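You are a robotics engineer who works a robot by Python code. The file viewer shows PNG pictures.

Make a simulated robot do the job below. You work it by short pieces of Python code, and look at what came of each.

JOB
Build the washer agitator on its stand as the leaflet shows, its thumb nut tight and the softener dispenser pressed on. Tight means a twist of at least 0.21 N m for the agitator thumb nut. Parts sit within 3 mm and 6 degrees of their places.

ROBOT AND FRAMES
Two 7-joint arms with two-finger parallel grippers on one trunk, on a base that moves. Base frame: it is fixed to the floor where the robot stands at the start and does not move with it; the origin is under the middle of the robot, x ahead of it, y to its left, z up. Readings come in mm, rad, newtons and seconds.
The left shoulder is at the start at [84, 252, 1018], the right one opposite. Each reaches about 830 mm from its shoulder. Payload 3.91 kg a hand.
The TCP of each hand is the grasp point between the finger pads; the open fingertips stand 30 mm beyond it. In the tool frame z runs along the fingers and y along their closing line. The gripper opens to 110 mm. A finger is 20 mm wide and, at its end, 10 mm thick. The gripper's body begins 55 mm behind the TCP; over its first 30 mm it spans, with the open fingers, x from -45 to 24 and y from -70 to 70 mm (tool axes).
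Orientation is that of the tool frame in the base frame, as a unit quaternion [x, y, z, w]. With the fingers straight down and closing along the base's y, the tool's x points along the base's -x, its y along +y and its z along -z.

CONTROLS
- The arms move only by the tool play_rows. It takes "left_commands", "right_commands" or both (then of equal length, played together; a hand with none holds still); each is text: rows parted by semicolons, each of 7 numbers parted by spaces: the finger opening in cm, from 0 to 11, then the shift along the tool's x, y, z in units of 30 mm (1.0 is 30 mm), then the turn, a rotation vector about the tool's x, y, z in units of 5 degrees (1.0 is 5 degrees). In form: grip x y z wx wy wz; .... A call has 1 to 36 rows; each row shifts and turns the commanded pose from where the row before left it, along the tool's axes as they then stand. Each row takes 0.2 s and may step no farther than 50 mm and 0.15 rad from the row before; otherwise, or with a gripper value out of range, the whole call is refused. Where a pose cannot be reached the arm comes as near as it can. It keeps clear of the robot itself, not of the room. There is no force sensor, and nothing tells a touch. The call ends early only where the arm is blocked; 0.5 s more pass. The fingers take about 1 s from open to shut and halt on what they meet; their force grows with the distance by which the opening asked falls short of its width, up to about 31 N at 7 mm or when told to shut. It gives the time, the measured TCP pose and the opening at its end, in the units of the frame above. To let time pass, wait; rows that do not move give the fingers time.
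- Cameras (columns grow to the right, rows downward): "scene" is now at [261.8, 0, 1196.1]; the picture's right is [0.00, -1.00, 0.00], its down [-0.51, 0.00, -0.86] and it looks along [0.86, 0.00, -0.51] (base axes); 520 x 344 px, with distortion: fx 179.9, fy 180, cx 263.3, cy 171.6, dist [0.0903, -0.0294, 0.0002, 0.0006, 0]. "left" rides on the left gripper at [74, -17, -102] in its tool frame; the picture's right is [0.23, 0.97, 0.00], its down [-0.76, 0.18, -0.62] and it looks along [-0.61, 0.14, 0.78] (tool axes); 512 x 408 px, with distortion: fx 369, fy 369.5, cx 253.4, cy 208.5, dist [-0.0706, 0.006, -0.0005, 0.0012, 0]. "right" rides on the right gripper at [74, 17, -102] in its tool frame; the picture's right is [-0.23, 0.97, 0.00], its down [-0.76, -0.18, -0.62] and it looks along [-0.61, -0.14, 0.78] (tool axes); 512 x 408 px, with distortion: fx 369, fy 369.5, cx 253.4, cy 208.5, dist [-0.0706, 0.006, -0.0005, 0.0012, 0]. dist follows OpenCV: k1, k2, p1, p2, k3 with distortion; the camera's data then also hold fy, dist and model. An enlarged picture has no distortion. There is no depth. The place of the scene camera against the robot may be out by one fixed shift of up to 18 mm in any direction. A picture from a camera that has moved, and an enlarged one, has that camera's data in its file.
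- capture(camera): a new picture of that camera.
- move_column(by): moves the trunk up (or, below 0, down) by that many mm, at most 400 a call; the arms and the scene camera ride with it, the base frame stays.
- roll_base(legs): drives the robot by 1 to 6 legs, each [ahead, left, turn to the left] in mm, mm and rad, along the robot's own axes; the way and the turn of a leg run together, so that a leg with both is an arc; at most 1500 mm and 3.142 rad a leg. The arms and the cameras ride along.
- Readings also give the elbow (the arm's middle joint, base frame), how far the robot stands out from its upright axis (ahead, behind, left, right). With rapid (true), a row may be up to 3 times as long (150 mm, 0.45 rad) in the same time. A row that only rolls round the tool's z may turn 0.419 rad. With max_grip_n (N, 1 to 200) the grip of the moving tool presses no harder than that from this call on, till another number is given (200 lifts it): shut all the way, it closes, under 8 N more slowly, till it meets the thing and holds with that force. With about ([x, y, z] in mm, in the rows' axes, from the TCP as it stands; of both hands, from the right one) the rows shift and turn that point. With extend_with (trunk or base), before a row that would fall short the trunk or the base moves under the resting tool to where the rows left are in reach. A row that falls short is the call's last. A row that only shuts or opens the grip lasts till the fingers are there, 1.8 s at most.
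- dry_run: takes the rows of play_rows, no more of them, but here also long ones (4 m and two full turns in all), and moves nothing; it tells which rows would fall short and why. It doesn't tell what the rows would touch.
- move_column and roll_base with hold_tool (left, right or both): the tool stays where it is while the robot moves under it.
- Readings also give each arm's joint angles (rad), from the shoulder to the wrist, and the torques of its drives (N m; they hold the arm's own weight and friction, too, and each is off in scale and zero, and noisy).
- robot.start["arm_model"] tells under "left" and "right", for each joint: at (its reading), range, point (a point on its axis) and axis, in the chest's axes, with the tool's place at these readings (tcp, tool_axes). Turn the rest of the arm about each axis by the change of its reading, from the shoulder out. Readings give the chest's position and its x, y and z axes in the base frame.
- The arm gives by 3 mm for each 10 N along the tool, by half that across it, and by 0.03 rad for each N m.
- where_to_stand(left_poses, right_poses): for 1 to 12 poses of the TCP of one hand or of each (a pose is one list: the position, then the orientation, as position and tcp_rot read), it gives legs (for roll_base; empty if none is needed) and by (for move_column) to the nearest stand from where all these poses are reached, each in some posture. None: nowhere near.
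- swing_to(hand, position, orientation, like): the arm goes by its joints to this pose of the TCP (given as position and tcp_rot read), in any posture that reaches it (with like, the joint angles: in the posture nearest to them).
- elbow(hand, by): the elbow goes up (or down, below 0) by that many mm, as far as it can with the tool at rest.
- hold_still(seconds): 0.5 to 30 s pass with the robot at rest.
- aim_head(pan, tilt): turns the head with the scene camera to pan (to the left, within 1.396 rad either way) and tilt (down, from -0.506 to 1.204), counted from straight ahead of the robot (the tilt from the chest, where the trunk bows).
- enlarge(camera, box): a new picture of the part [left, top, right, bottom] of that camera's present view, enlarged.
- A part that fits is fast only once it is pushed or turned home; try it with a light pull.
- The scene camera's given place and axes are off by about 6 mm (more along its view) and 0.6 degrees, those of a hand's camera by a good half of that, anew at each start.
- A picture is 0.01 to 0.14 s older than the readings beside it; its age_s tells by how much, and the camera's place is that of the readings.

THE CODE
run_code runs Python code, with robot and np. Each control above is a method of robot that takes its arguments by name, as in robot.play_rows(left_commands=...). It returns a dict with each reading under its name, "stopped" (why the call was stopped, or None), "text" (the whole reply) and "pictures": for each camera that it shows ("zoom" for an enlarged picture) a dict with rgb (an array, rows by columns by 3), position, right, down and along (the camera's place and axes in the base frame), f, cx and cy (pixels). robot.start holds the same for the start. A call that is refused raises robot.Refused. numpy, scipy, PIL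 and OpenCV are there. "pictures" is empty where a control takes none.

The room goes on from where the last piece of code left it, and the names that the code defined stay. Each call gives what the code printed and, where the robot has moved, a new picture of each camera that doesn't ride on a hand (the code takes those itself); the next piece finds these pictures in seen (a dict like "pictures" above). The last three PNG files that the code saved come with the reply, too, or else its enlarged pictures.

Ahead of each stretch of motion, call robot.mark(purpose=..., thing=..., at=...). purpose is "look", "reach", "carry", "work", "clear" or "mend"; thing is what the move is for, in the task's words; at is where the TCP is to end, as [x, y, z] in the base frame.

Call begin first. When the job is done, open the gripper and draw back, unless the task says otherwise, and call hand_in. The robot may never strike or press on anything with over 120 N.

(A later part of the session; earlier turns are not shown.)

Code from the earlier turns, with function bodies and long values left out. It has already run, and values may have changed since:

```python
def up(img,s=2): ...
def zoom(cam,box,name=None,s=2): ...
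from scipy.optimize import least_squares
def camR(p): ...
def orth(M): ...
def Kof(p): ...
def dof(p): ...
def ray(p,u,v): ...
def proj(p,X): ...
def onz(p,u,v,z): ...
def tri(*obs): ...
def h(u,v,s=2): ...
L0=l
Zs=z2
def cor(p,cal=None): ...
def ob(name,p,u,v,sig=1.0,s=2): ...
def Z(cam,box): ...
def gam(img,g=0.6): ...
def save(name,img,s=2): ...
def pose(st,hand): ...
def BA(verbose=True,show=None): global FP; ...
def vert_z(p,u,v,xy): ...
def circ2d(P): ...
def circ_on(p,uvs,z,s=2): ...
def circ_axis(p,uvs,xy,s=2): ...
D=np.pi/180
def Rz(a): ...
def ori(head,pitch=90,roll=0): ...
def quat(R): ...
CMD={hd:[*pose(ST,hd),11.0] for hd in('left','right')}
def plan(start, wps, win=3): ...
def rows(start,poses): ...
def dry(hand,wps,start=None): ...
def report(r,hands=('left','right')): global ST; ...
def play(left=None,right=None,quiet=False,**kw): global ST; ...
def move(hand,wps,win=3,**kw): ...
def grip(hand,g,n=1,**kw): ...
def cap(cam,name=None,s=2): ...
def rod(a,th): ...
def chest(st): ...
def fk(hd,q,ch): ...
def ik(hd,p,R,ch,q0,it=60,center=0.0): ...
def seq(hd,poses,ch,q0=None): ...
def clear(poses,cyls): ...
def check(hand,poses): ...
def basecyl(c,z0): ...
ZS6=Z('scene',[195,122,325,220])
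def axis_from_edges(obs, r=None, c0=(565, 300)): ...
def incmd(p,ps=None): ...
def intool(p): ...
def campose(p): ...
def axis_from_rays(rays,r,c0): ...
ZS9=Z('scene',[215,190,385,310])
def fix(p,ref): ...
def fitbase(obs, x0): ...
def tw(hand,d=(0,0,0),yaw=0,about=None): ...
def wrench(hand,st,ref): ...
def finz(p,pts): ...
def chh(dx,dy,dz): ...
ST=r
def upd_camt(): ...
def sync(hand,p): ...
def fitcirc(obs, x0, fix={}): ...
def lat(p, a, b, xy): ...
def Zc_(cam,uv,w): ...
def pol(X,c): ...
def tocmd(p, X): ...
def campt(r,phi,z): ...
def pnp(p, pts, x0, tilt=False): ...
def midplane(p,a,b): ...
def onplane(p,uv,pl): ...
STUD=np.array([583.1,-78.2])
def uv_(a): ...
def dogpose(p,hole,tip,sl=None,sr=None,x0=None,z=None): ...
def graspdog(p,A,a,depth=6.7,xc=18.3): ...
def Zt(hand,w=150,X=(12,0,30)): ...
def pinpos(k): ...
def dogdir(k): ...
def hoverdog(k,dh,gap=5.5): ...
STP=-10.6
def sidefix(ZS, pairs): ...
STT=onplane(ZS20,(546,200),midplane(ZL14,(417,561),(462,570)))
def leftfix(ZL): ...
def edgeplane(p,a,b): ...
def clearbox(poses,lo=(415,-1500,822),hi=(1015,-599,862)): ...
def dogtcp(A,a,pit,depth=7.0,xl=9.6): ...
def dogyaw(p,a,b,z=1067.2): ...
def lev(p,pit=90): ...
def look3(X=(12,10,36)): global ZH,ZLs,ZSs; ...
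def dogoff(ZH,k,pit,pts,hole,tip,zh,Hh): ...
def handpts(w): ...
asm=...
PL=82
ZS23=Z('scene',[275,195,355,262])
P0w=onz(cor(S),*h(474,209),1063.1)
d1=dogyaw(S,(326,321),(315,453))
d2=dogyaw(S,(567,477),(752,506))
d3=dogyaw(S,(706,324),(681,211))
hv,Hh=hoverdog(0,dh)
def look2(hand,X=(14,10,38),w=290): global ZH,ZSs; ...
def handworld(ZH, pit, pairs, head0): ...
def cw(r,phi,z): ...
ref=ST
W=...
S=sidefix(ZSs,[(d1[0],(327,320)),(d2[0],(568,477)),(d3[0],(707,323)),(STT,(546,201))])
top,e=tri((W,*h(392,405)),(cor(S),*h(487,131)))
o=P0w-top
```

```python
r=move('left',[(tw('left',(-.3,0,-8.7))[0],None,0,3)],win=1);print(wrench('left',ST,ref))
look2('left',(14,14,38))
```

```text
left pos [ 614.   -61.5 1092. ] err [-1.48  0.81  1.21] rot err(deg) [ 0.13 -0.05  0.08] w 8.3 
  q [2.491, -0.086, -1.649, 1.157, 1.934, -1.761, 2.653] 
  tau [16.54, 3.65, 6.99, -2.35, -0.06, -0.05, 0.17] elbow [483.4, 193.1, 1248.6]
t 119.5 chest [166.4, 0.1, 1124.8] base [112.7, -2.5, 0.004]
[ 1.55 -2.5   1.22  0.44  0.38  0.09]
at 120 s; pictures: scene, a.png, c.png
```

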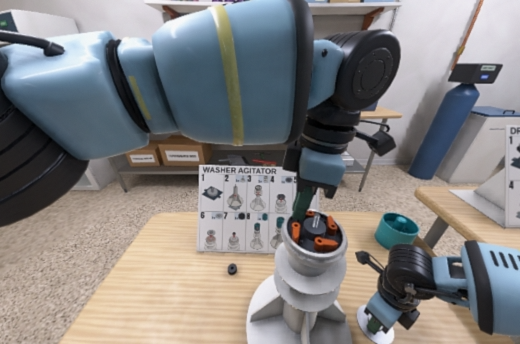

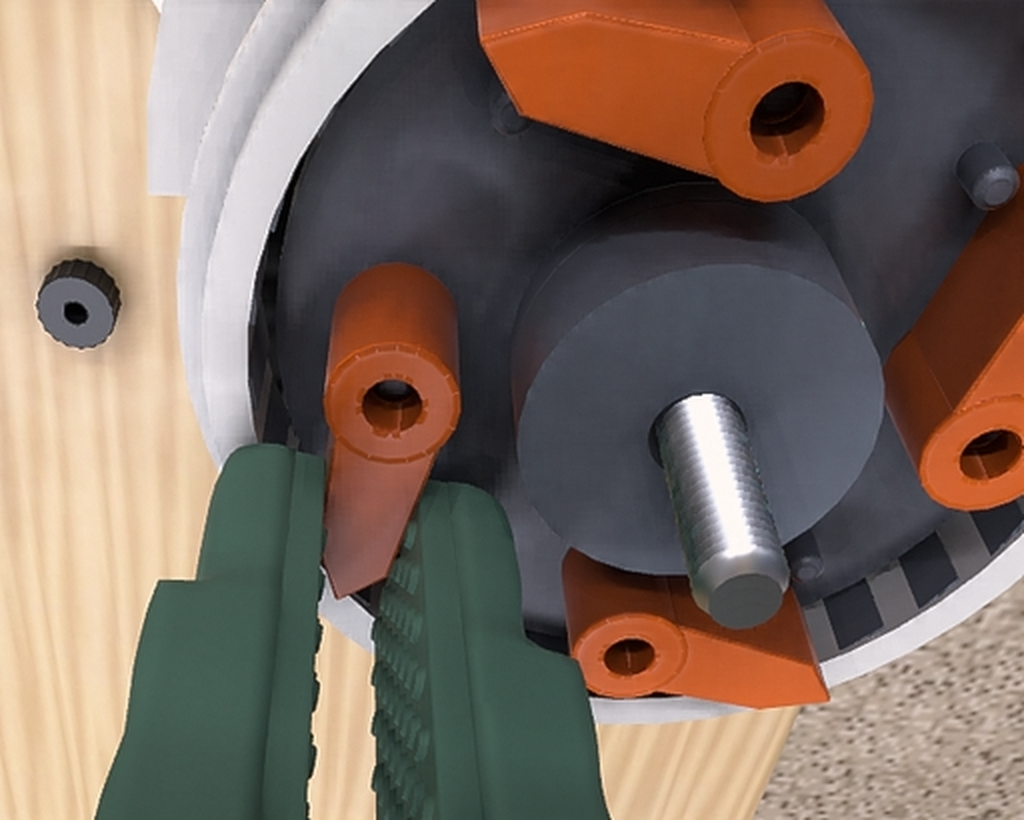

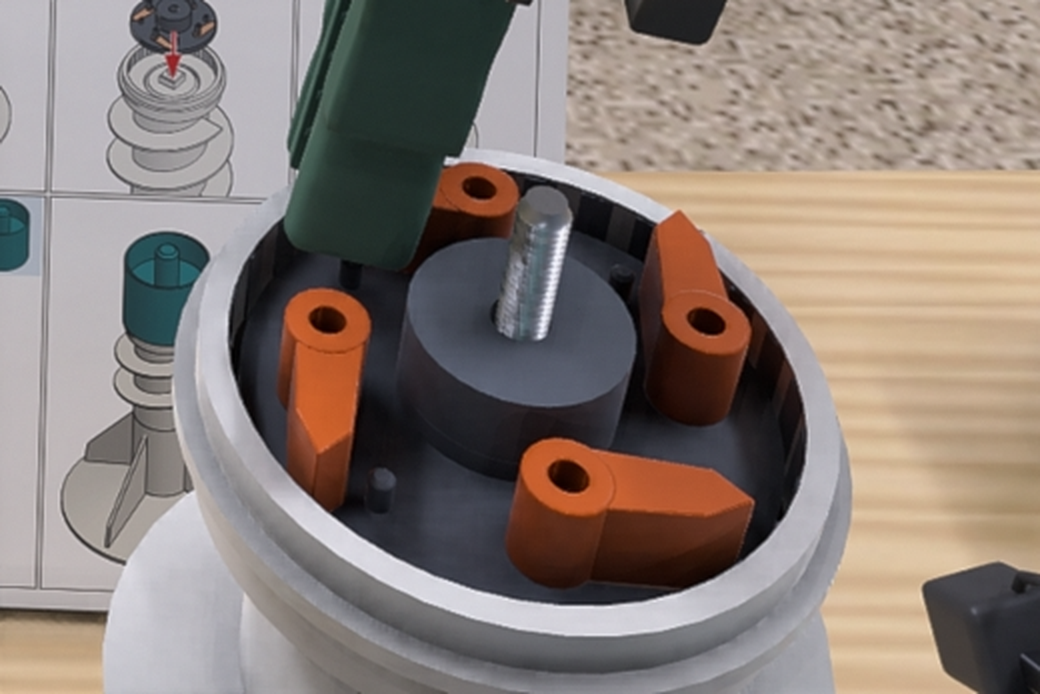

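```python
BL=onz(cor(ZS6),*h(101,629),720.6);BR=onz(cor(ZS6),*h(914,655),720.6);wd=np.linalg.norm(BL-BR)
for z in(900,910,920,930): 
    a=onz(cor(ZS6),*h(113,46),z);b=onz(cor(ZS6),*h(932,62),z);print(z,a,b,np.linalg.norm(a-b))
print(BL,BR,wd)
NUT,e=tri((cor(ZH),*h(75,312)),(cor(Zs),*h(196,127)),(cor(L0),*h(381,399)),(cor(ZS9),*h(137,199)));print(NUT,e)
```

```text
900 [1217.23  328.02  900.  ] [1197.14 -271.87  900.  ] 600.2252415591116
910 [1184.45  316.58  910.  ] [1165.06 -262.16  910.  ] 579.0647906391562
920 [1151.67  305.14  920.  ] [1132.99 -252.45  920.  ] 557.9043397192007
930 [1118.89  293.71  930.  ] [1100.92 -242.74  930.  ] 536.7438887992454
[790.35 235.61 720.6 ] [ 777.89 -185.11  720.6 ] 420.90296232775904
[724.99 100.16 731.6 ] [0.66, 0.94, 1.18, 0.9]
at 120 s; pictures: none, as the robot has not moved
```

```python
t,R,_=CMD['left'];HN=75
P0=[(t+[0,0,.3],R,1.25),(t+[0,0,.3],R,1.25)]
PLf=P0+plan(P0[-1],[(t+[.3,0,10],R,1.25,6),(t+[4,6,46],R,1.4,20),([660,60,1120],ori(78,88),2.5,38),([715,100,960],ori(HN),3.6,44),([723.5,99,800],ori(HN),4.0,34)])
t0=CMD['right'][0].copy();HV2=-135
top=np.r_[STUD,1135]-[.5,.3,0]
PR=[tuple(CMD['right'])]*3+plan(CMD['right'],[(t0+[0,0,18],None,0,12),(t0+[0,-8,130],None,0,36),([592,-262,1085],ori(HV2),0,42),([586,-170,1160],None,0,36),(top+[0,-10,10],None,0,26),(top,None,0,12)])
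def cloud(p,R,g): return p+handpts(g*10)@R.T
n=max(len(PLf),len(PR));pad=lambda P:P+[P[-1]]*(n-len(P))
from scipy.spatial import cKDTree
print('hands',[round(cKDTree(cloud(*a)).query(cloud(*b))[0].min()) for a,b in zip(pad(PLf),pad(PR))])
print(clear(PLf,asm));print(clear([(p-[0,0,8],R,6.2) for p,R,g in PR],asm));check('left',PLf);check('right',PR)
robot.mark(purpose='carry',thing='cover',at=[*STUD,1105])
r=play(left=PLf,right=PR)
L9=cap('left');L9['cmd']=list(CMD['left']);print(campose(L9)[0])
ZL19=Zc_('left',proj(cor(L9),NUT-[0,0,3])[0],150);save('b.png',ZL19['rgb'])
ZH=Zt('right',340,(12,0,36));save('a.png',ZH['rgb'])
ZSs=Z('scene',[268,180,362,258]);save('c.png',ZSs['rgb'])
```

```text
hands [218, 218, 219, 221, 223, 221, 214, 214, 221, 200, 173, 166, 174, 191, 210, 233, 236, 243, 245, 236, 223, 215, 212]
[-9, -9, -7, -2, 9, 22, 33, 46, 69, 91, 97, 72, 57, 62, 58, 59, 60, 61, 61, 61]
[22, 22, 22, 24, 30, 39, 49, 63, 71, 67, 65, 69, 78, 84, 70, 54, 51, 49, 32, 21, 24, 27, 27]
model: worst err 0.0 margins [0.29 0.3  0.3  0.3  0.29 0.27 0.27 0.3  0.32 0.35 0.4  0.45 0.51 0.55 0.6  0.64 0.67 0.67 0.66 0.65] q [ 1.98  0.25 -1.84  1.12  1.62 -1.28  2.19] elbow [ 511.98  305.86 1077.99]
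every row is in reach
model: worst err 0.0 margins [0.65 0.68 0.7  0.72 0.7  0.67 0.63 0.61 0.55 0.48 0.42 0.37 0.32 0.28 0.26 0.25 0.24 0.25 0.27 0.29 0.31 0.32 0.32] q [ 2.61  0.41 -1.64  1.63 -1.07  1.69  0.45] elbow [ 457.68 -356.27 1275.35]
right hand would fall short: row 18, 19, 20, 21, 22 (row 18: the arm would meet the other arm; short by 13.0 mm and 0.0 rad; the last pose is in reach with the trunk moved by -150.0 mm; with extend_with the robot looks for a place from which the rows are in reach)
left pos [722.3 102.  800. ] err [-1.2  3.   0. ] rot err(deg) [ 0.18  0.14 -0.11] w 40.2 
  q [1.983, 0.262, -1.831, 1.14, 1.611, -1.283, 2.19] 
  tau [19.28, -0.35, 7.42, 0.08, 0.0, 0.06, 0.16] elbow [512.3, 310.0, 1078.5]
right pos [ 583.9  -77.7 1135.4] err [1.3 0.8 0.4] rot err(deg) [ 0.   -0.   -0.08] w 30.7 
  q [2.592, 0.401, -1.613, 1.62, -1.084, 1.705, 0.457] 
  tau [11.79, 0.51, 6.07, -3.43, 0.02, -0.05, 0.08] elbow [461.1, -356.3, 1271.2]
t 124.8 chest [167.4, -0.5, 1122.4] base [112.7, -2.5, 0.004]
[721.94  99.43 799.56]
at 125 s; pictures: scene, b.png, a.png, c.png
```

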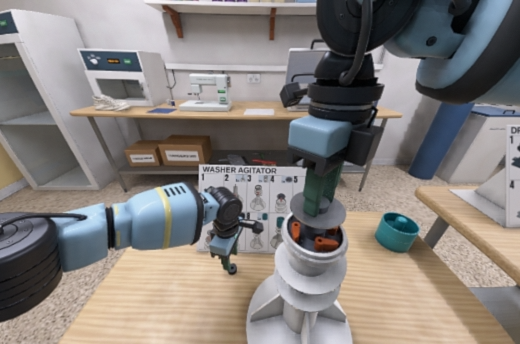

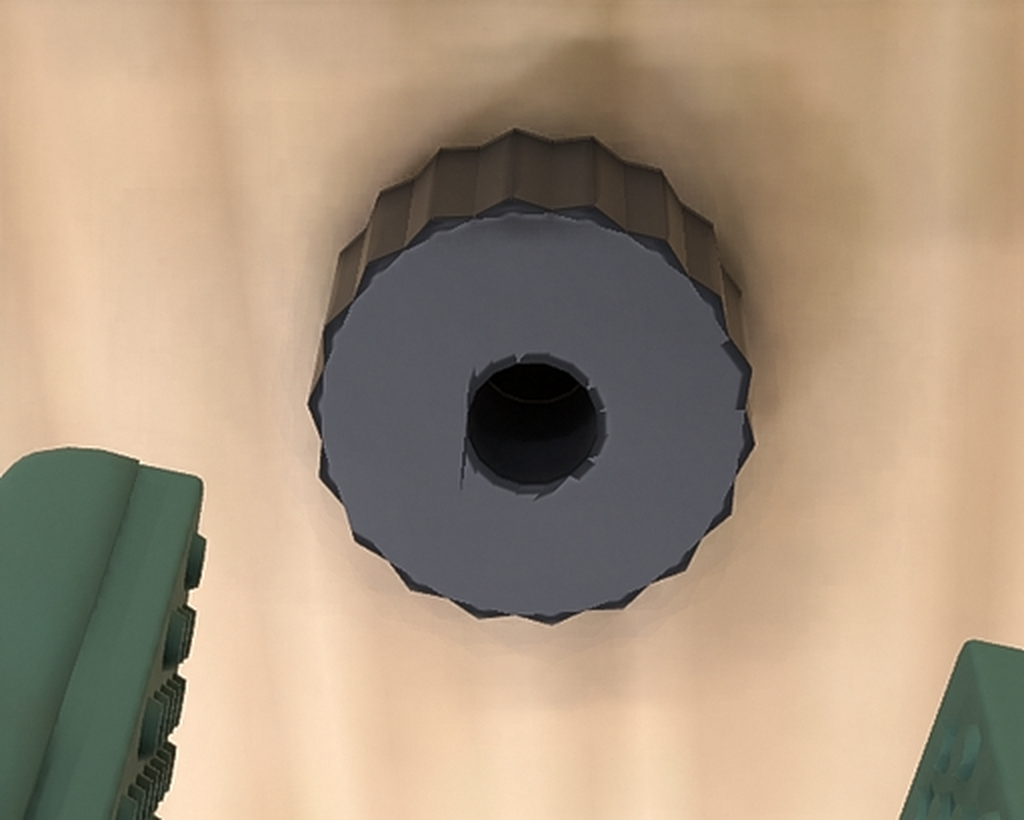

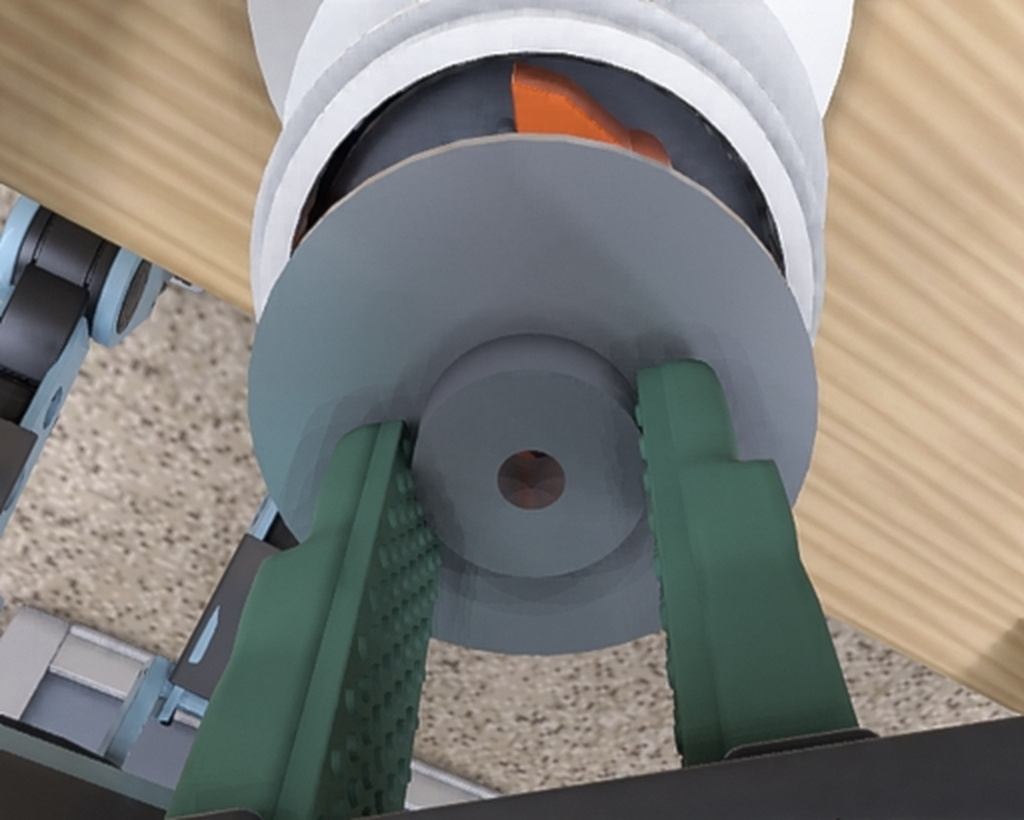

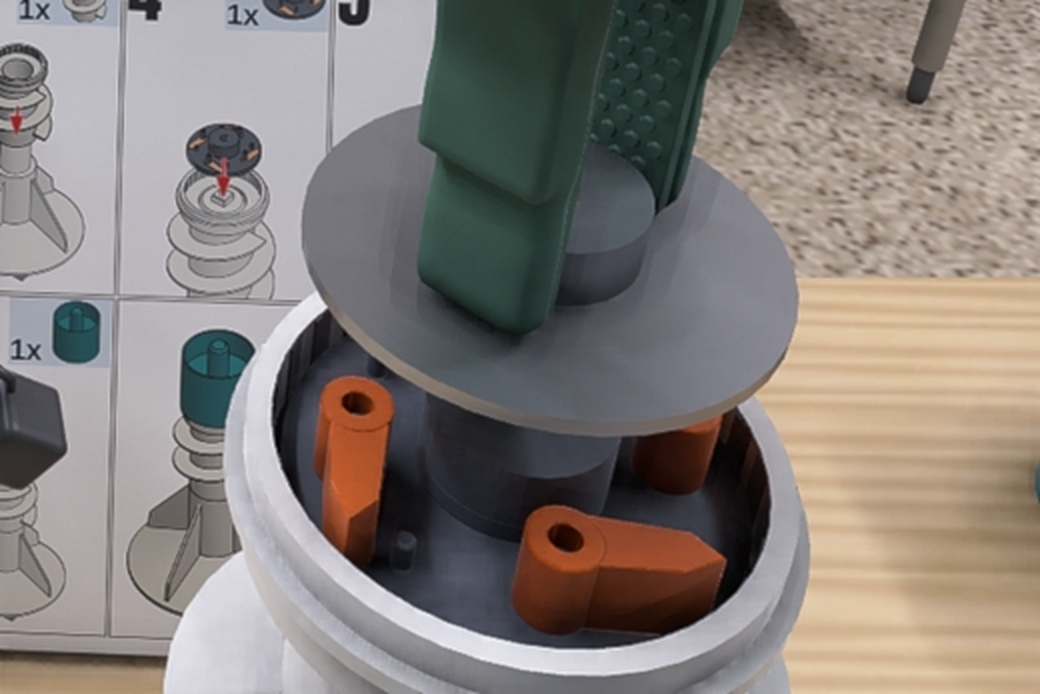

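```python
S=sidefix(ZSs,[(d1[0],(358,403)),(d2[0],(566,537))]);Sc=cor(S)
rimS,e=fitcirc([(Sc,[(272,410),(285,355),(325,312),(290,495),(350,572),(450,625),(570,648),(680,628),(750,565),(771,490),(760,440),(737,405)])],[583.5,-78.5,1059.2,43],{2:1059.2});print('rim inner',rimS,e)
cE2=[(302,220),(320,165),(365,125),(415,105),(312,280),(360,337),(450,392),(560,424),(660,421),(740,389),(790,335),(798,290),(775,230),(730,180)]
for z in(1101,1102,1103): print(z,fitcirc([(Sc,cE2)],[583,-78,z,40.1],{2:z}))
Lv=lev(ZH)
cH=[(248,385),(265,310),(310,238),(390,175),(480,141),(540,137),(620,152),(700,190),(770,260),(810,340),(818,410),(800,490),(660,634),(560,655),(480,651),(435,639),(275,500)]
cvh,e=fitcirc([(Lv,cH)],[0,0,-33,40.1],{3:40.1});print('cover in hand',cvh,e,onz(Lv,*h(531,480),cvh[2]+9.5))
rH=[(292,250),(310,195),(360,128),(430,77),(500,55),(545,52),(620,66),(700,112),(760,185),(784,265)]
for z in(-75,-76,-77):
    rh,e=fitcirc([(Lv,rH)],[0,0,z,43],{2:z});print('rim in hand',rh,e,'cover->rim world',Rz(HV2)[:2,:2]@(rh[:2]-cvh[:2]))
rh,e=fitcirc([(Lv,rH)],[0,0,-76,43],{2:-76});tip=onz(Lv,*h(515,75),-76+8);tipw=rimS[:2]+Rz(HV2)[:2,:2]@(tip[:2]-rh[:2]);print('tip',tipw,np.arctan2(*(tipw-P0w[:2])[::-1])/D,np.linalg.norm(tipw-P0w[:2]))
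print(dogyaw(S,(358,403),(347,513)),dogyaw(S,(566,537),(726,561)))
```

```text
scene fix [-0.34  0.16] [-0.1 -0.1  0.1  0.1]
rim inner [ 583.64  -77.36 1059.2    43.53] 1.5
1101 (array([ 588.09,  -77.06, 1101.  ,   40.68]), 1.26)
1102 (array([ 586.94,  -76.62, 1102.  ,   40.46]), 1.26)
1103 (array([ 585.79,  -76.18, 1103.  ,   40.24]), 1.26)
cover in hand [ -0.93   0.01 -32.63  40.1 ] 0.9 [ -0.19  -0.42 -23.13]
rim in hand [  0.38  -0.26 -75.    42.8 ] 0.61 cover->rim world [-1.12 -0.73]
rim in hand [  0.79  -0.37 -76.    43.04] 0.61 cover->rim world [-1.49 -0.94]
rim in hand [  1.2   -0.49 -77.    43.28] 0.61 cover->rim world [-1.86 -1.15]
tip [617.34 -52.69] 79.06136796896803 25.92044481746718
(array([ 583.37,  -48.72, 1067.2 ]), np.float64(167.3573692032292), np.float64(24.66127727050423)) (array([ 554.98,  -78.28, 1067.2 ]), np.float64(-100.02833997676392), np.float64(24.868857628971316))
at 125 s; pictures: none, as the robot has not moved
```

```python
S23=cor(sidefix(ZS23,[(STT,(546,201))]))
print(fitcirc([(S23,[(231,330),(245,270),(290,212),(360,177),(440,165),(530,174),(620,207),(740,305),(790,385),(806,450),(785,530),(720,585),(600,606),(480,587),(370,538),(280,455)])],[583.5,-78.5,1059.2,43],{2:1059.2}))
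print('hub',fitcirc([(S23,[(407,305),(425,265),(470,242),(590,262),(625,305),(634,345),(610,388),(550,408),(480,395),(430,358)])],[583.5,-78.5,1068.35,16.8],{2:1068.35}))
print('hub now',fitcirc([(Sc,[(450,440),(490,466),(545,478),(590,470),(618,442)])],[583.5,-78.5,1068.35,16.8],{2:1068.35,3:16.8}))
# joint fit: hand pose from the rim, cover circle from both
def jf(x):
    Wp=incmd(ZH,(x[:3],ori(HV2)));a=np.linspace(0,2*np.pi,721);r=[]
    for p,uv,c in((Wp,rH,[*rimS[:3],x[6]]),(Wp,cH,[*x[3:6],x[7]]),(Sc,cE2,[*x[3:6],x[7]])):
        U=proj(p,np.c_[c[0]+c[3]*np.cos(a),c[1]+c[3]*np.sin(a),np.full(721,c[2])])
        for q in uv:
            q=np.array(h(*q));i=np.argmin(((U[:-1]-q)**2).sum(1));tg=U[i+1]-U[i-1 if i else -2];tg/=np.linalg.norm(tg);d=q-U[i];r.append(d[0]*tg[1]-d[1]*tg[0])
    return np.r_[r,(x[6]-43.2)/.2,(x[7]-40.1)/.2]
s=least_squares(jf,[584,-77.5,1135.3,585,-76.5,1103,43.2,40.1],diff_step=1e-5);print(s.x,np.sqrt(np.mean(s.fun**2)))
```

```text
scene fix [-0.12  0.11] [-0. -0.]
(array([ 583.48,  -78.14, 1059.2 ,   43.23]), 2.3)
hub (array([ 583.2 ,  -78.22, 1068.35,   17.03]), 1.29)
hub now (array([ 582.7 ,  -77.58, 1068.35,   16.8 ]), 0.17)
[ 584.81  -76.78 1136.01  585.43  -76.12 1103.29   43.29   40.13] 0.9760683279659593
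at 125 s; pictures: none, as the robot has not moved
```

```python
p=incmd(ZL19)
b=onz(p,*h(516,128),720.9);zt=vert_z(p,*h(513,203),b[:2]);print(b,zt)
pk=[(308,404),(325,327),(367,262),(513,198),(595,206),(667,238),(720,292),(751,372),(755,444),(731,513),(686,570),(624,609),(553,625),(480,619),(411,590),(355,540),(318,476)]
nt,e=fitcirc([(p,pk)],[723,99,734,14],{2:zt[0]-.5});print('nut',nt,e,onz(p,*h(533,424),zt[0]))
print(tri((cor(ZL19),*h(533,424)),(cor(Zs),*h(196,127)),(cor(L0),*h(381,399))))
print('hole',fitcirc([(p,[(468,424),(530,362),(597,424),(533,485)])],[723,99,734,4],{2:zt[0]}))
```

```text
[725.99  82.76 720.9 ] (np.float64(735.3293736834023), np.float64(0.1354757124644297))
nut [725.35  97.55 734.83  14.96] 0.59 [725.32  97.4  735.33]
(array([723.77,  99.6 , 732.87]), [0.61, 1.14, 0.64])
hole (array([725.35,  97.43, 735.33,   4.29]), 0.11)
at 125 s; pictures: none, as the robot has not moved
```

```python
gN=np.array([725.3,97.5,755.3])
PLf=plan(CMD['left'],[(gN+[0,0,13],None,3.9,16),(gN,None,3.8,6.5)],2)
PR=plan(CMD['right'],[(tw('right',(-1.9,-1.5,-5.5))[0],None,0,2)],1)
r=play(left=PLf,right=PR);ref=ST
ZL20=Zt('left',200,(0,0,24));save('b.png',ZL20['rgb'])
ZH=Zt('right',340,(12,0,36));save('a.png',ZH['rgb'])
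ZSs=Z('scene',[268,180,362,258]);save('c.png',ZSs['rgb'])
```

```text
left pos [724.5  98.8 755.3] err [-0.8  1.3  0. ] rot err(deg) [ 0.16 -0.02 -0.21] w 37.8 
  q [1.906, 0.215, -1.854, 1.037, 1.59, -1.216, 2.149] 
  tau [19.23, -0.31, 7.18, -0.33, 0.09, -0.02, 0.14] elbow [509.5, 294.4, 1050.5]
right pos [ 580.   -80.3 1130.2] err [-0.7 -0.3  0.7] rot err(deg) [ 0.   -0.   -0.23] w 30.7 
  q [2.581, 0.415, -1.618, 1.649, -1.091, 1.691, 0.469] 
  tau [11.85, -0.01, 5.93, -3.36, 0.07, 0.07, -0.06] elbow [462.9, -359.4, 1267.4]
t 126.5 chest [167.1, 0.4, 1124.3] base [112.7, -2.4, 0.004]
at 127 s; pictures: scene, b.png, a.png, c.png
```

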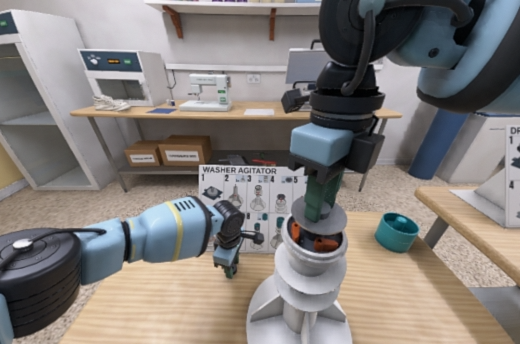

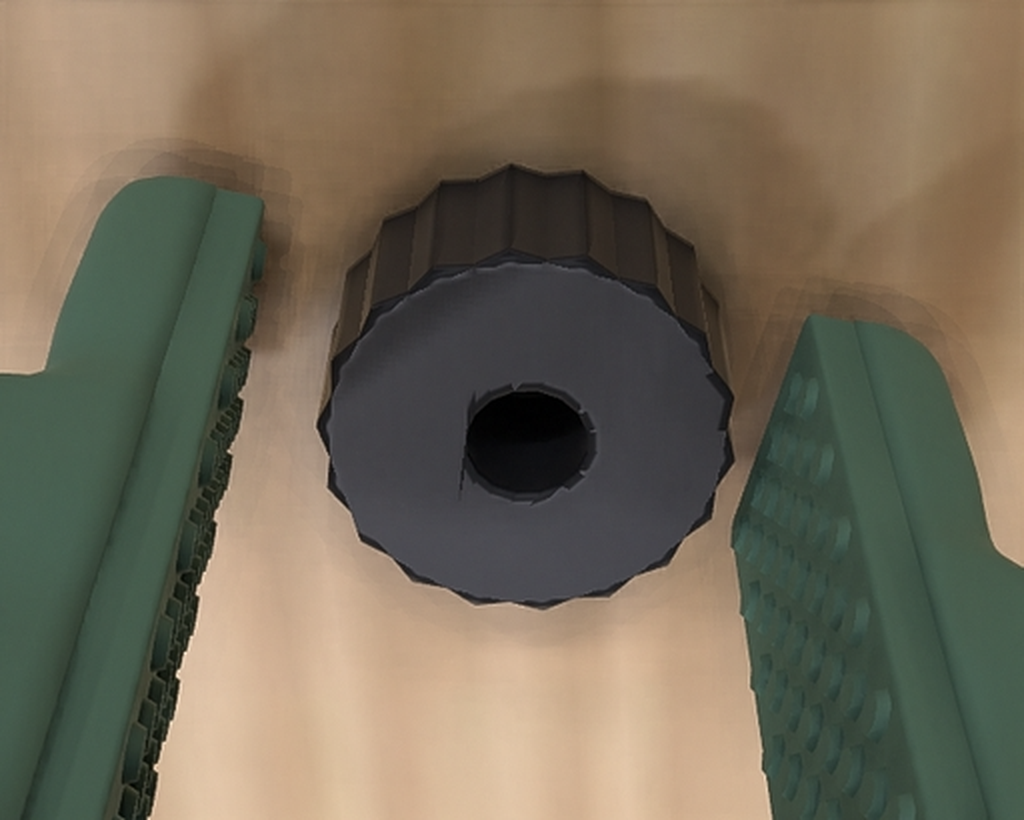

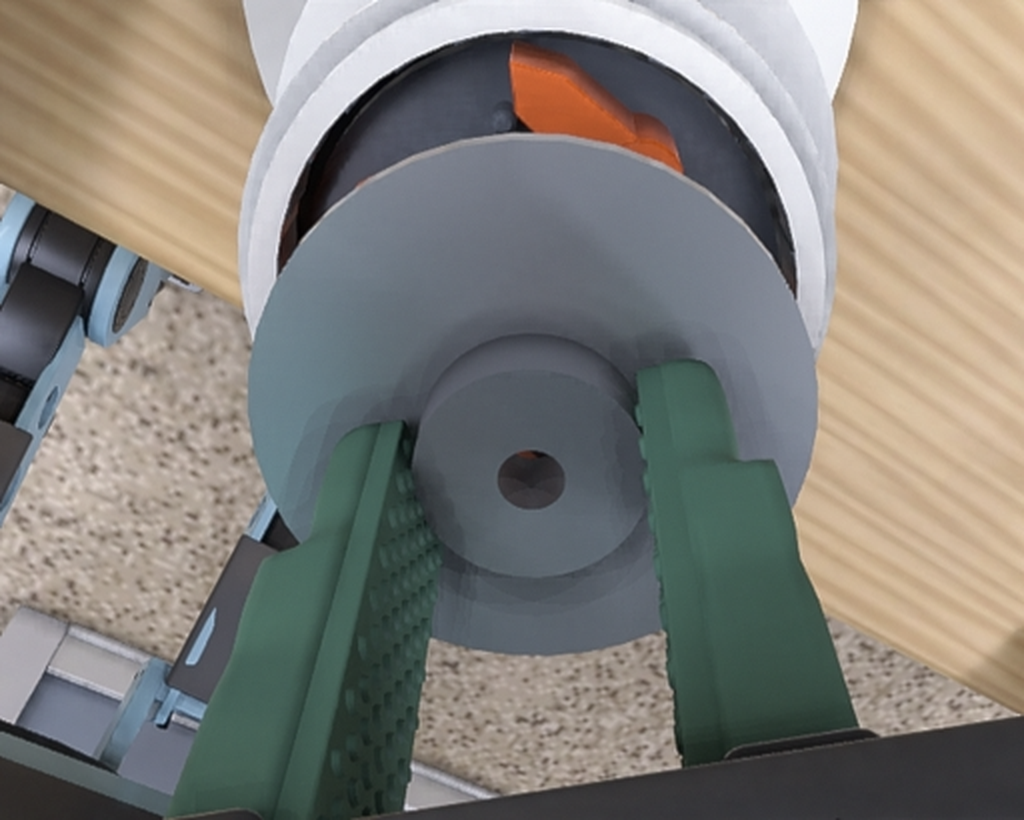

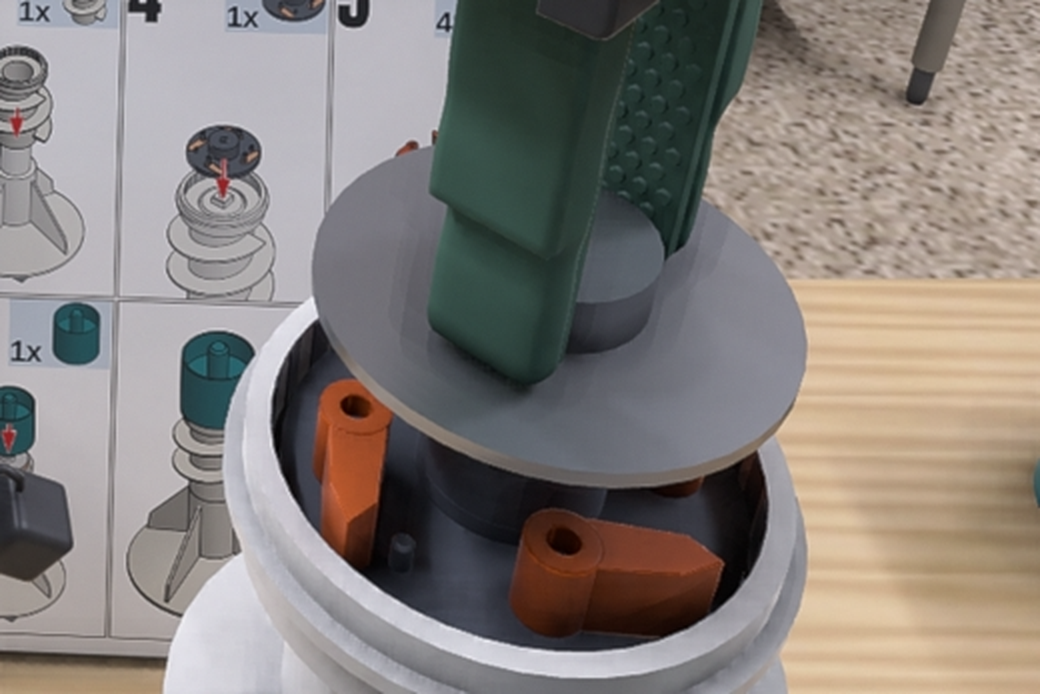

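```python
def coverfit(ZH,ZSs,rH,cE2,dogs,x0):
    S=sidefix(ZSs,dogs);Sc=cor(S);a=np.linspace(0,2*np.pi,721)
    def jf(x):
        Wp=incmd(ZH,(x[:3],ori(HV2)));r=[]
        for p,uv,c in((Wp,rH,[*rimS[:3],x[6]]),(Wp,cH,[*x[3:6],x[7]]),(Sc,cE2,[*x[3:6],x[7]])):
            U=proj(p,np.c_[c[0]+c[3]*np.cos(a),c[1]+c[3]*np.sin(a),np.full(721,c[2])])
            for q in uv:
                q=np.array(h(*q));i=np.argmin(((U[:-1]-q)**2).sum(1));tg=U[i+1]-U[i-1 if i else -2];tg/=np.linalg.norm(tg);d=q-U[i];r.append(d[0]*tg[1]-d[1]*tg[0])
        return np.r_[r,(x[6]-43.2)/.2,(x[7]-40.1)/.2]
    s=least_squares(jf,x0,diff_step=1e-5);print(s.x,np.sqrt(np.mean(s.fun**2)),'to stud',rimS[:2]-[.2,.35]-s.x[3:5]);return s.x
xx=coverfit(ZH,ZSs,[(277,280),(290,205),(335,125),(400,70),(470,38),(535,30),(620,45),(700,92),(765,175),(797,280)],[(313,270),(330,215),(375,172),(430,148),(322,325),(370,386),(460,443),(570,475),(670,472),(750,440),(798,385),(807,340),(785,280),(735,225)],[(d1[0],(356,406)),(d2[0],(563,540))],[582,-79,1130,583,-78,1097,43.2,40.1])
pk=[(317,428),(333,358),(372,307),(512,249),(587,256),(657,287),(708,333),(734,396),(734,459),(710,519),(667,565),(610,596),(544,609),(477,605),(414,581),(361,540),(327,487)]
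print(fitcirc([(lev(ZL20),pk)],[0,0,-20,14.96],{3:14.96}))
```

```text
scene fix [-0.23  0.16] [-0.1 -0.   0.1  0. ]
[ 581.43  -79.22 1128.89  582.22  -78.49 1096.5    43.13   40.01] 1.0659892089118268 to stud [1.22 0.78]
(array([  0.83,   1.2 , -21.85,  14.96]), 0.41)
at 127 s; pictures: none, as the robot has not moved
```

```python
c=CMD['left']
r=play(left=[(c[0],c[1],3.0),(c[0],c[1],0),(c[0],c[1],0)],right=[(tw('right',(.95,.6,0))[0],CMD['right'][1],0)]);ref=ST
ZL21=Zt('left',200,(0,0,24));save('b.png',ZL21['rgb'])
ZH=Zt('right',340,(12,0,36));save('a.png',ZH['rgb'])
ZSs=Z('scene',[268,180,362,258]);save('c.png',ZSs['rgb'])
```

```text
left pos [724.6  98.9 755.4] err [-0.7  1.4  0.1] rot err(deg) [0.18 0.14 0.05] w 28.4 
  q [1.906, 0.215, -1.854, 1.035, 1.592, -1.218, 2.149] 
  tau [19.51, -0.63, 6.9, 0.11, -0.02, 0.05, 0.18] elbow [509.5, 294.4, 1050.5]
right pos [ 581.9  -79.4 1130.8] err [0.25 0.   1.3 ] rot err(deg) [ 0.   -0.   -0.23] w 30.7 
  q [2.581, 0.41, -1.616, 1.642, -1.091, 1.693, 0.466] 
  tau [11.95, -0.26, 5.86, -3.42, 0.1, 0.12, 0.04] elbow [461.1, -357.6, 1268.4]
t 127.6 chest [167.0, 0.4, 1124.3] base [112.7, -2.4, 0.004]
at 128 s; pictures: scene, b.png, a.png, c.png
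```

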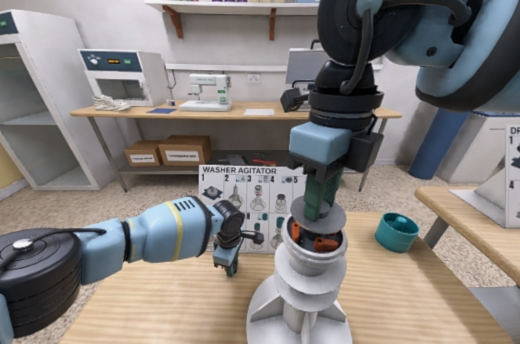

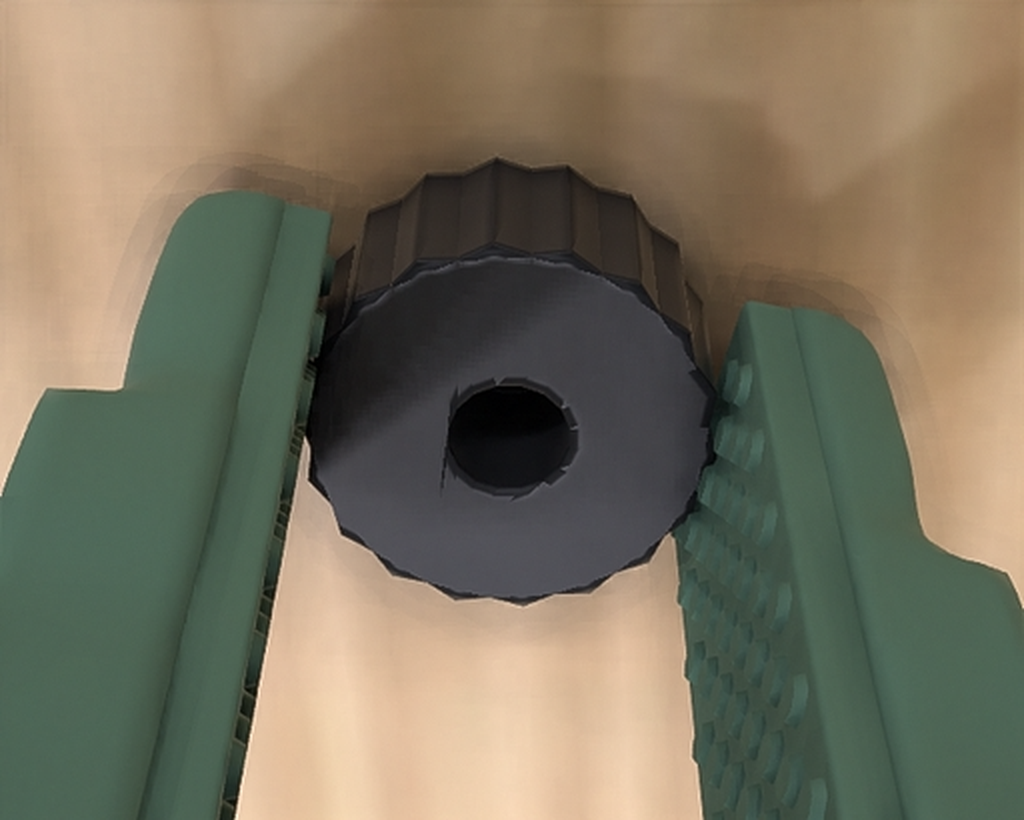

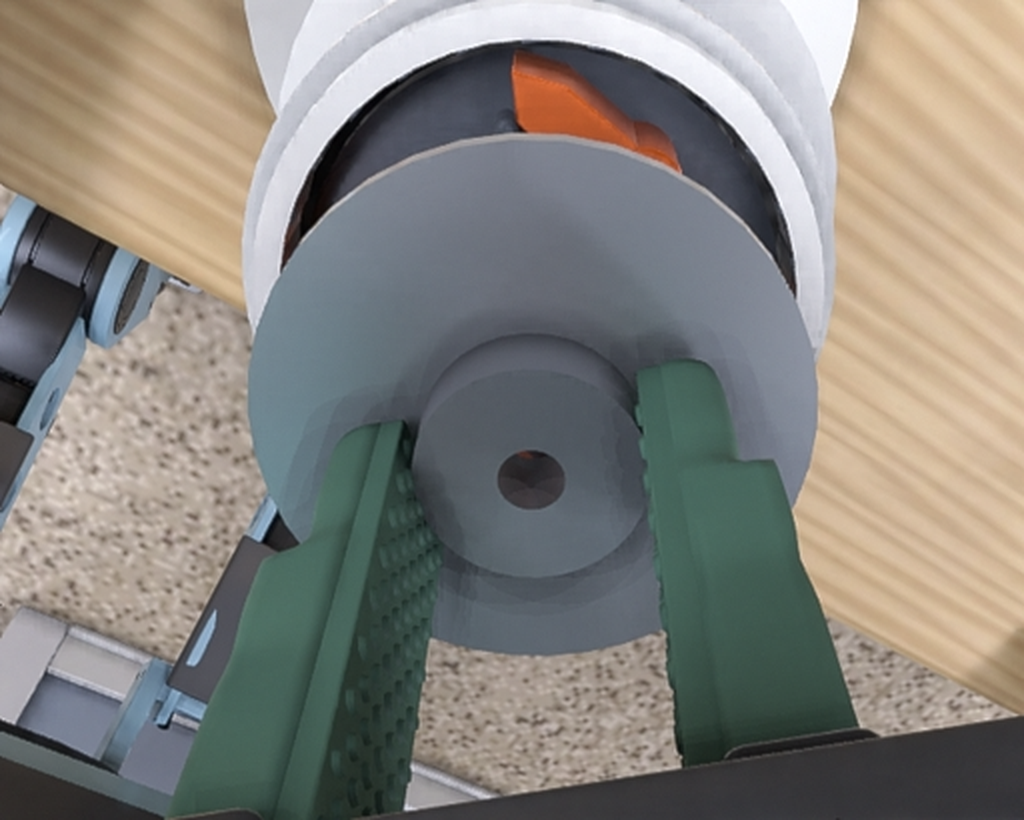

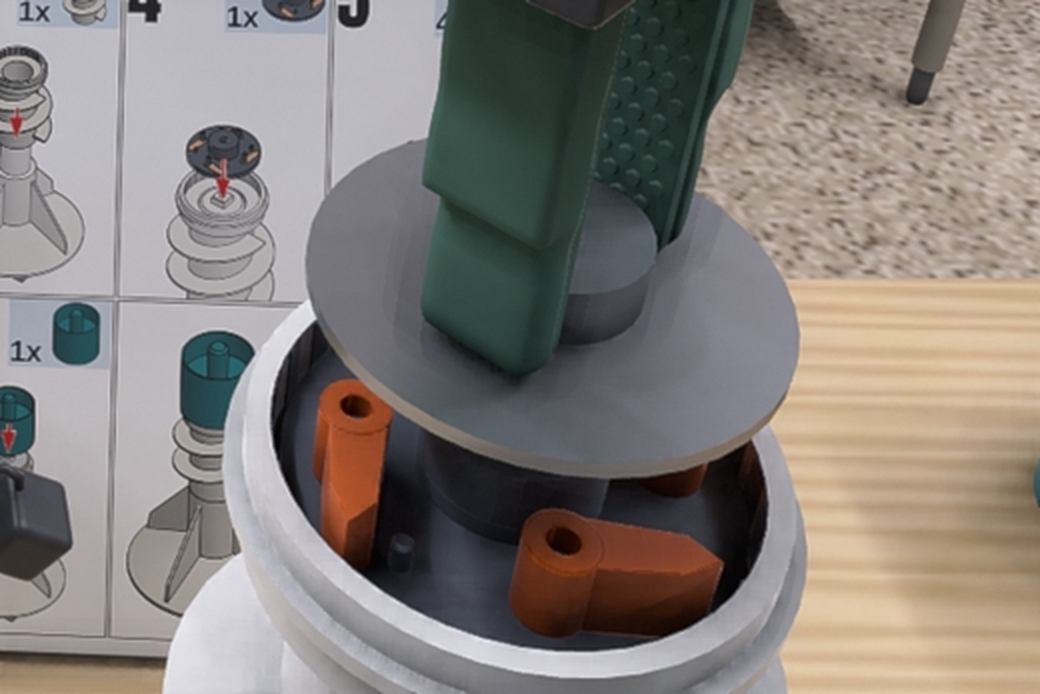

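```python
xx=coverfit(ZH,ZSs,[(280,272),(293,213),(338,134),(402,80),(472,48),(537,40),(621,55),(700,101),(764,183),(795,285)],[(306,262),(323,206),(368,163),(420,140),(315,316),(363,377),(453,434),(563,465),(663,462),(743,430),(791,376),(800,331),(778,271),(728,217)],[(d1[0],(356,406)),(d2[0],(563,540))],xx)
o=rimS[:2]-[.2,.35]-xx[3:5]
if np.hypot(*o)<1:
    r=move('right',[(tw('right',(o[0]*.5,o[1]*.5,-6))[0],None,0,2.5)],win=1);print(wrench('right',ST,ref))
    ZH=Zt('right',340,(12,0,36));save('a.png',ZH['rgb'])
    ZSs=Z('scene',[268,180,362,258]);save('c.png',ZSs['rgb'])
```

```text
scene fix [-0.25  0.08] [-0.1 -0.   0.1  0. ]
[ 582.73  -78.21 1130.09  583.38  -77.52 1097.42   43.25   40.11] 1.0347465731763934 to stud [ 0.06 -0.19]
right pos [ 581.1  -79.2 1123.3] err [-0.58  0.3  -0.2 ] rot err(deg) [ 0.   -0.   -0.23] w 30.7 
  q [2.573, 0.417, -1.621, 1.658, -1.1, 1.682, 0.473] 
  tau [12.04, 0.63, 5.69, -3.49, 0.08, 0.05, -0.02] elbow [464.6, -361.3, 1267.2]
t 128.5 chest [167.0, 0.3, 1124.3] base [112.7, -2.5, 0.004]
[ 0.3   2.1   0.57 -0.44  0.11 -0.06]
at 129 s; pictures: scene, a.png, c.png
```

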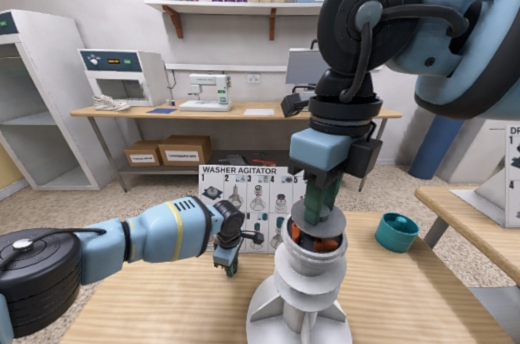

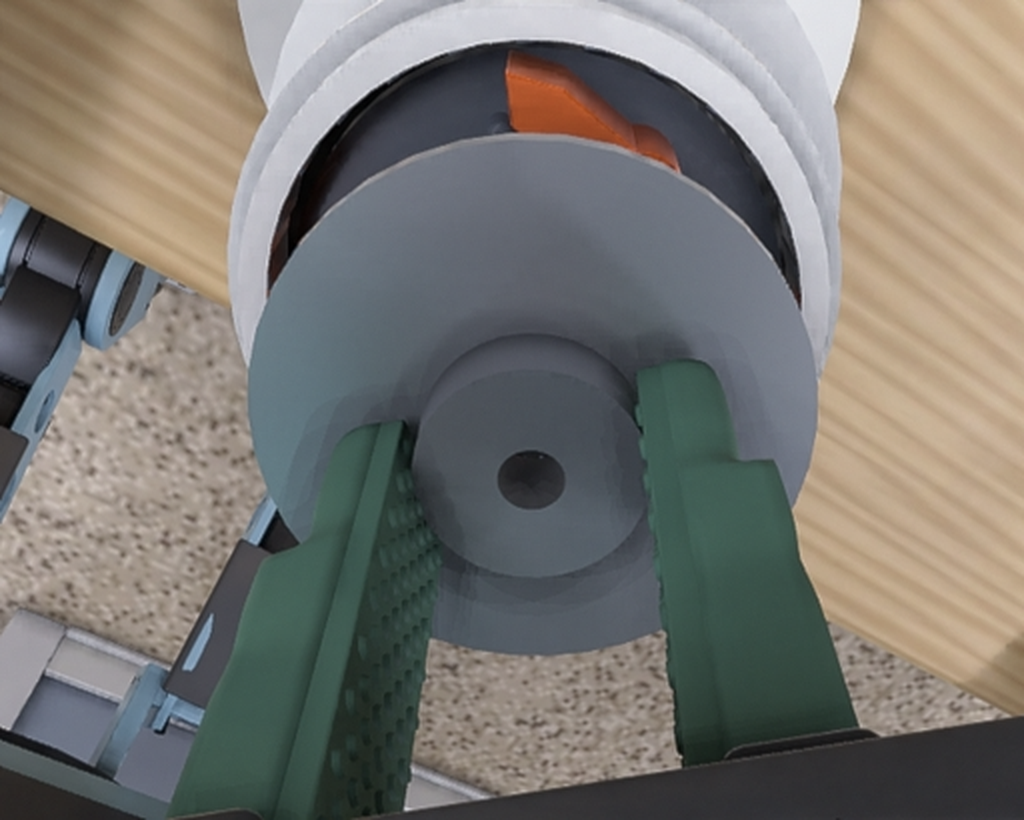

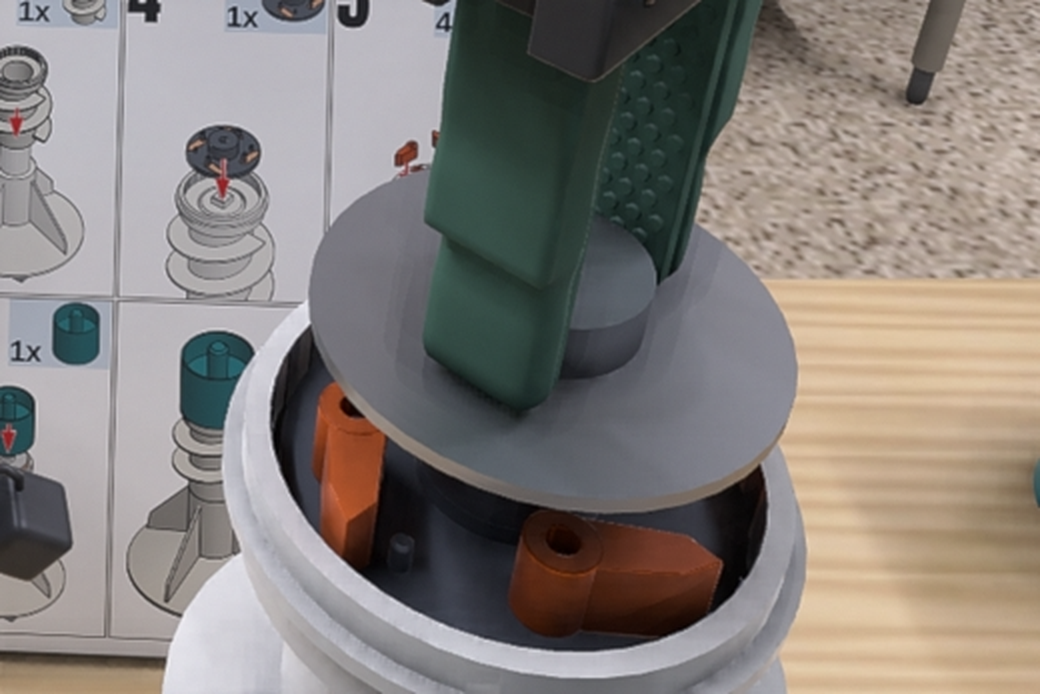

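```python
r=move('right',[(tw('right',(.4,.3,-15))[0],None,0,6),(tw('right',(.4,.3,-20.3))[0],None,0,3)],win=1);print(wrench('right',ST,ref))
ZH=Zt('right',340,(8,0,33));save('a.png',ZH['rgb'])
ZSs=Z('scene',[268,185,362,263]);save('c.png',ZSs['rgb'])
```

```text
right pos [ 582.5  -79.5 1103.2] err [ 0.42 -0.3   0.  ] rot err(deg) [ 0.   -0.   -0.08] w 30.7 
  q [2.543, 0.426, -1.635, 1.693, -1.129, 1.649, 0.487] 
  tau [12.25, 0.49, 6.01, -2.79, 0.11, 0.04, 0.05] elbow [465.1, -361.5, 1255.6]
t 129.8 chest [167.1, 0.4, 1124.3] base [112.7, -2.5, 0.004]
[ 3.17  2.57  0.94 -0.56  0.61  0.01]
at 130 s; pictures: scene, a.png, c.png
```

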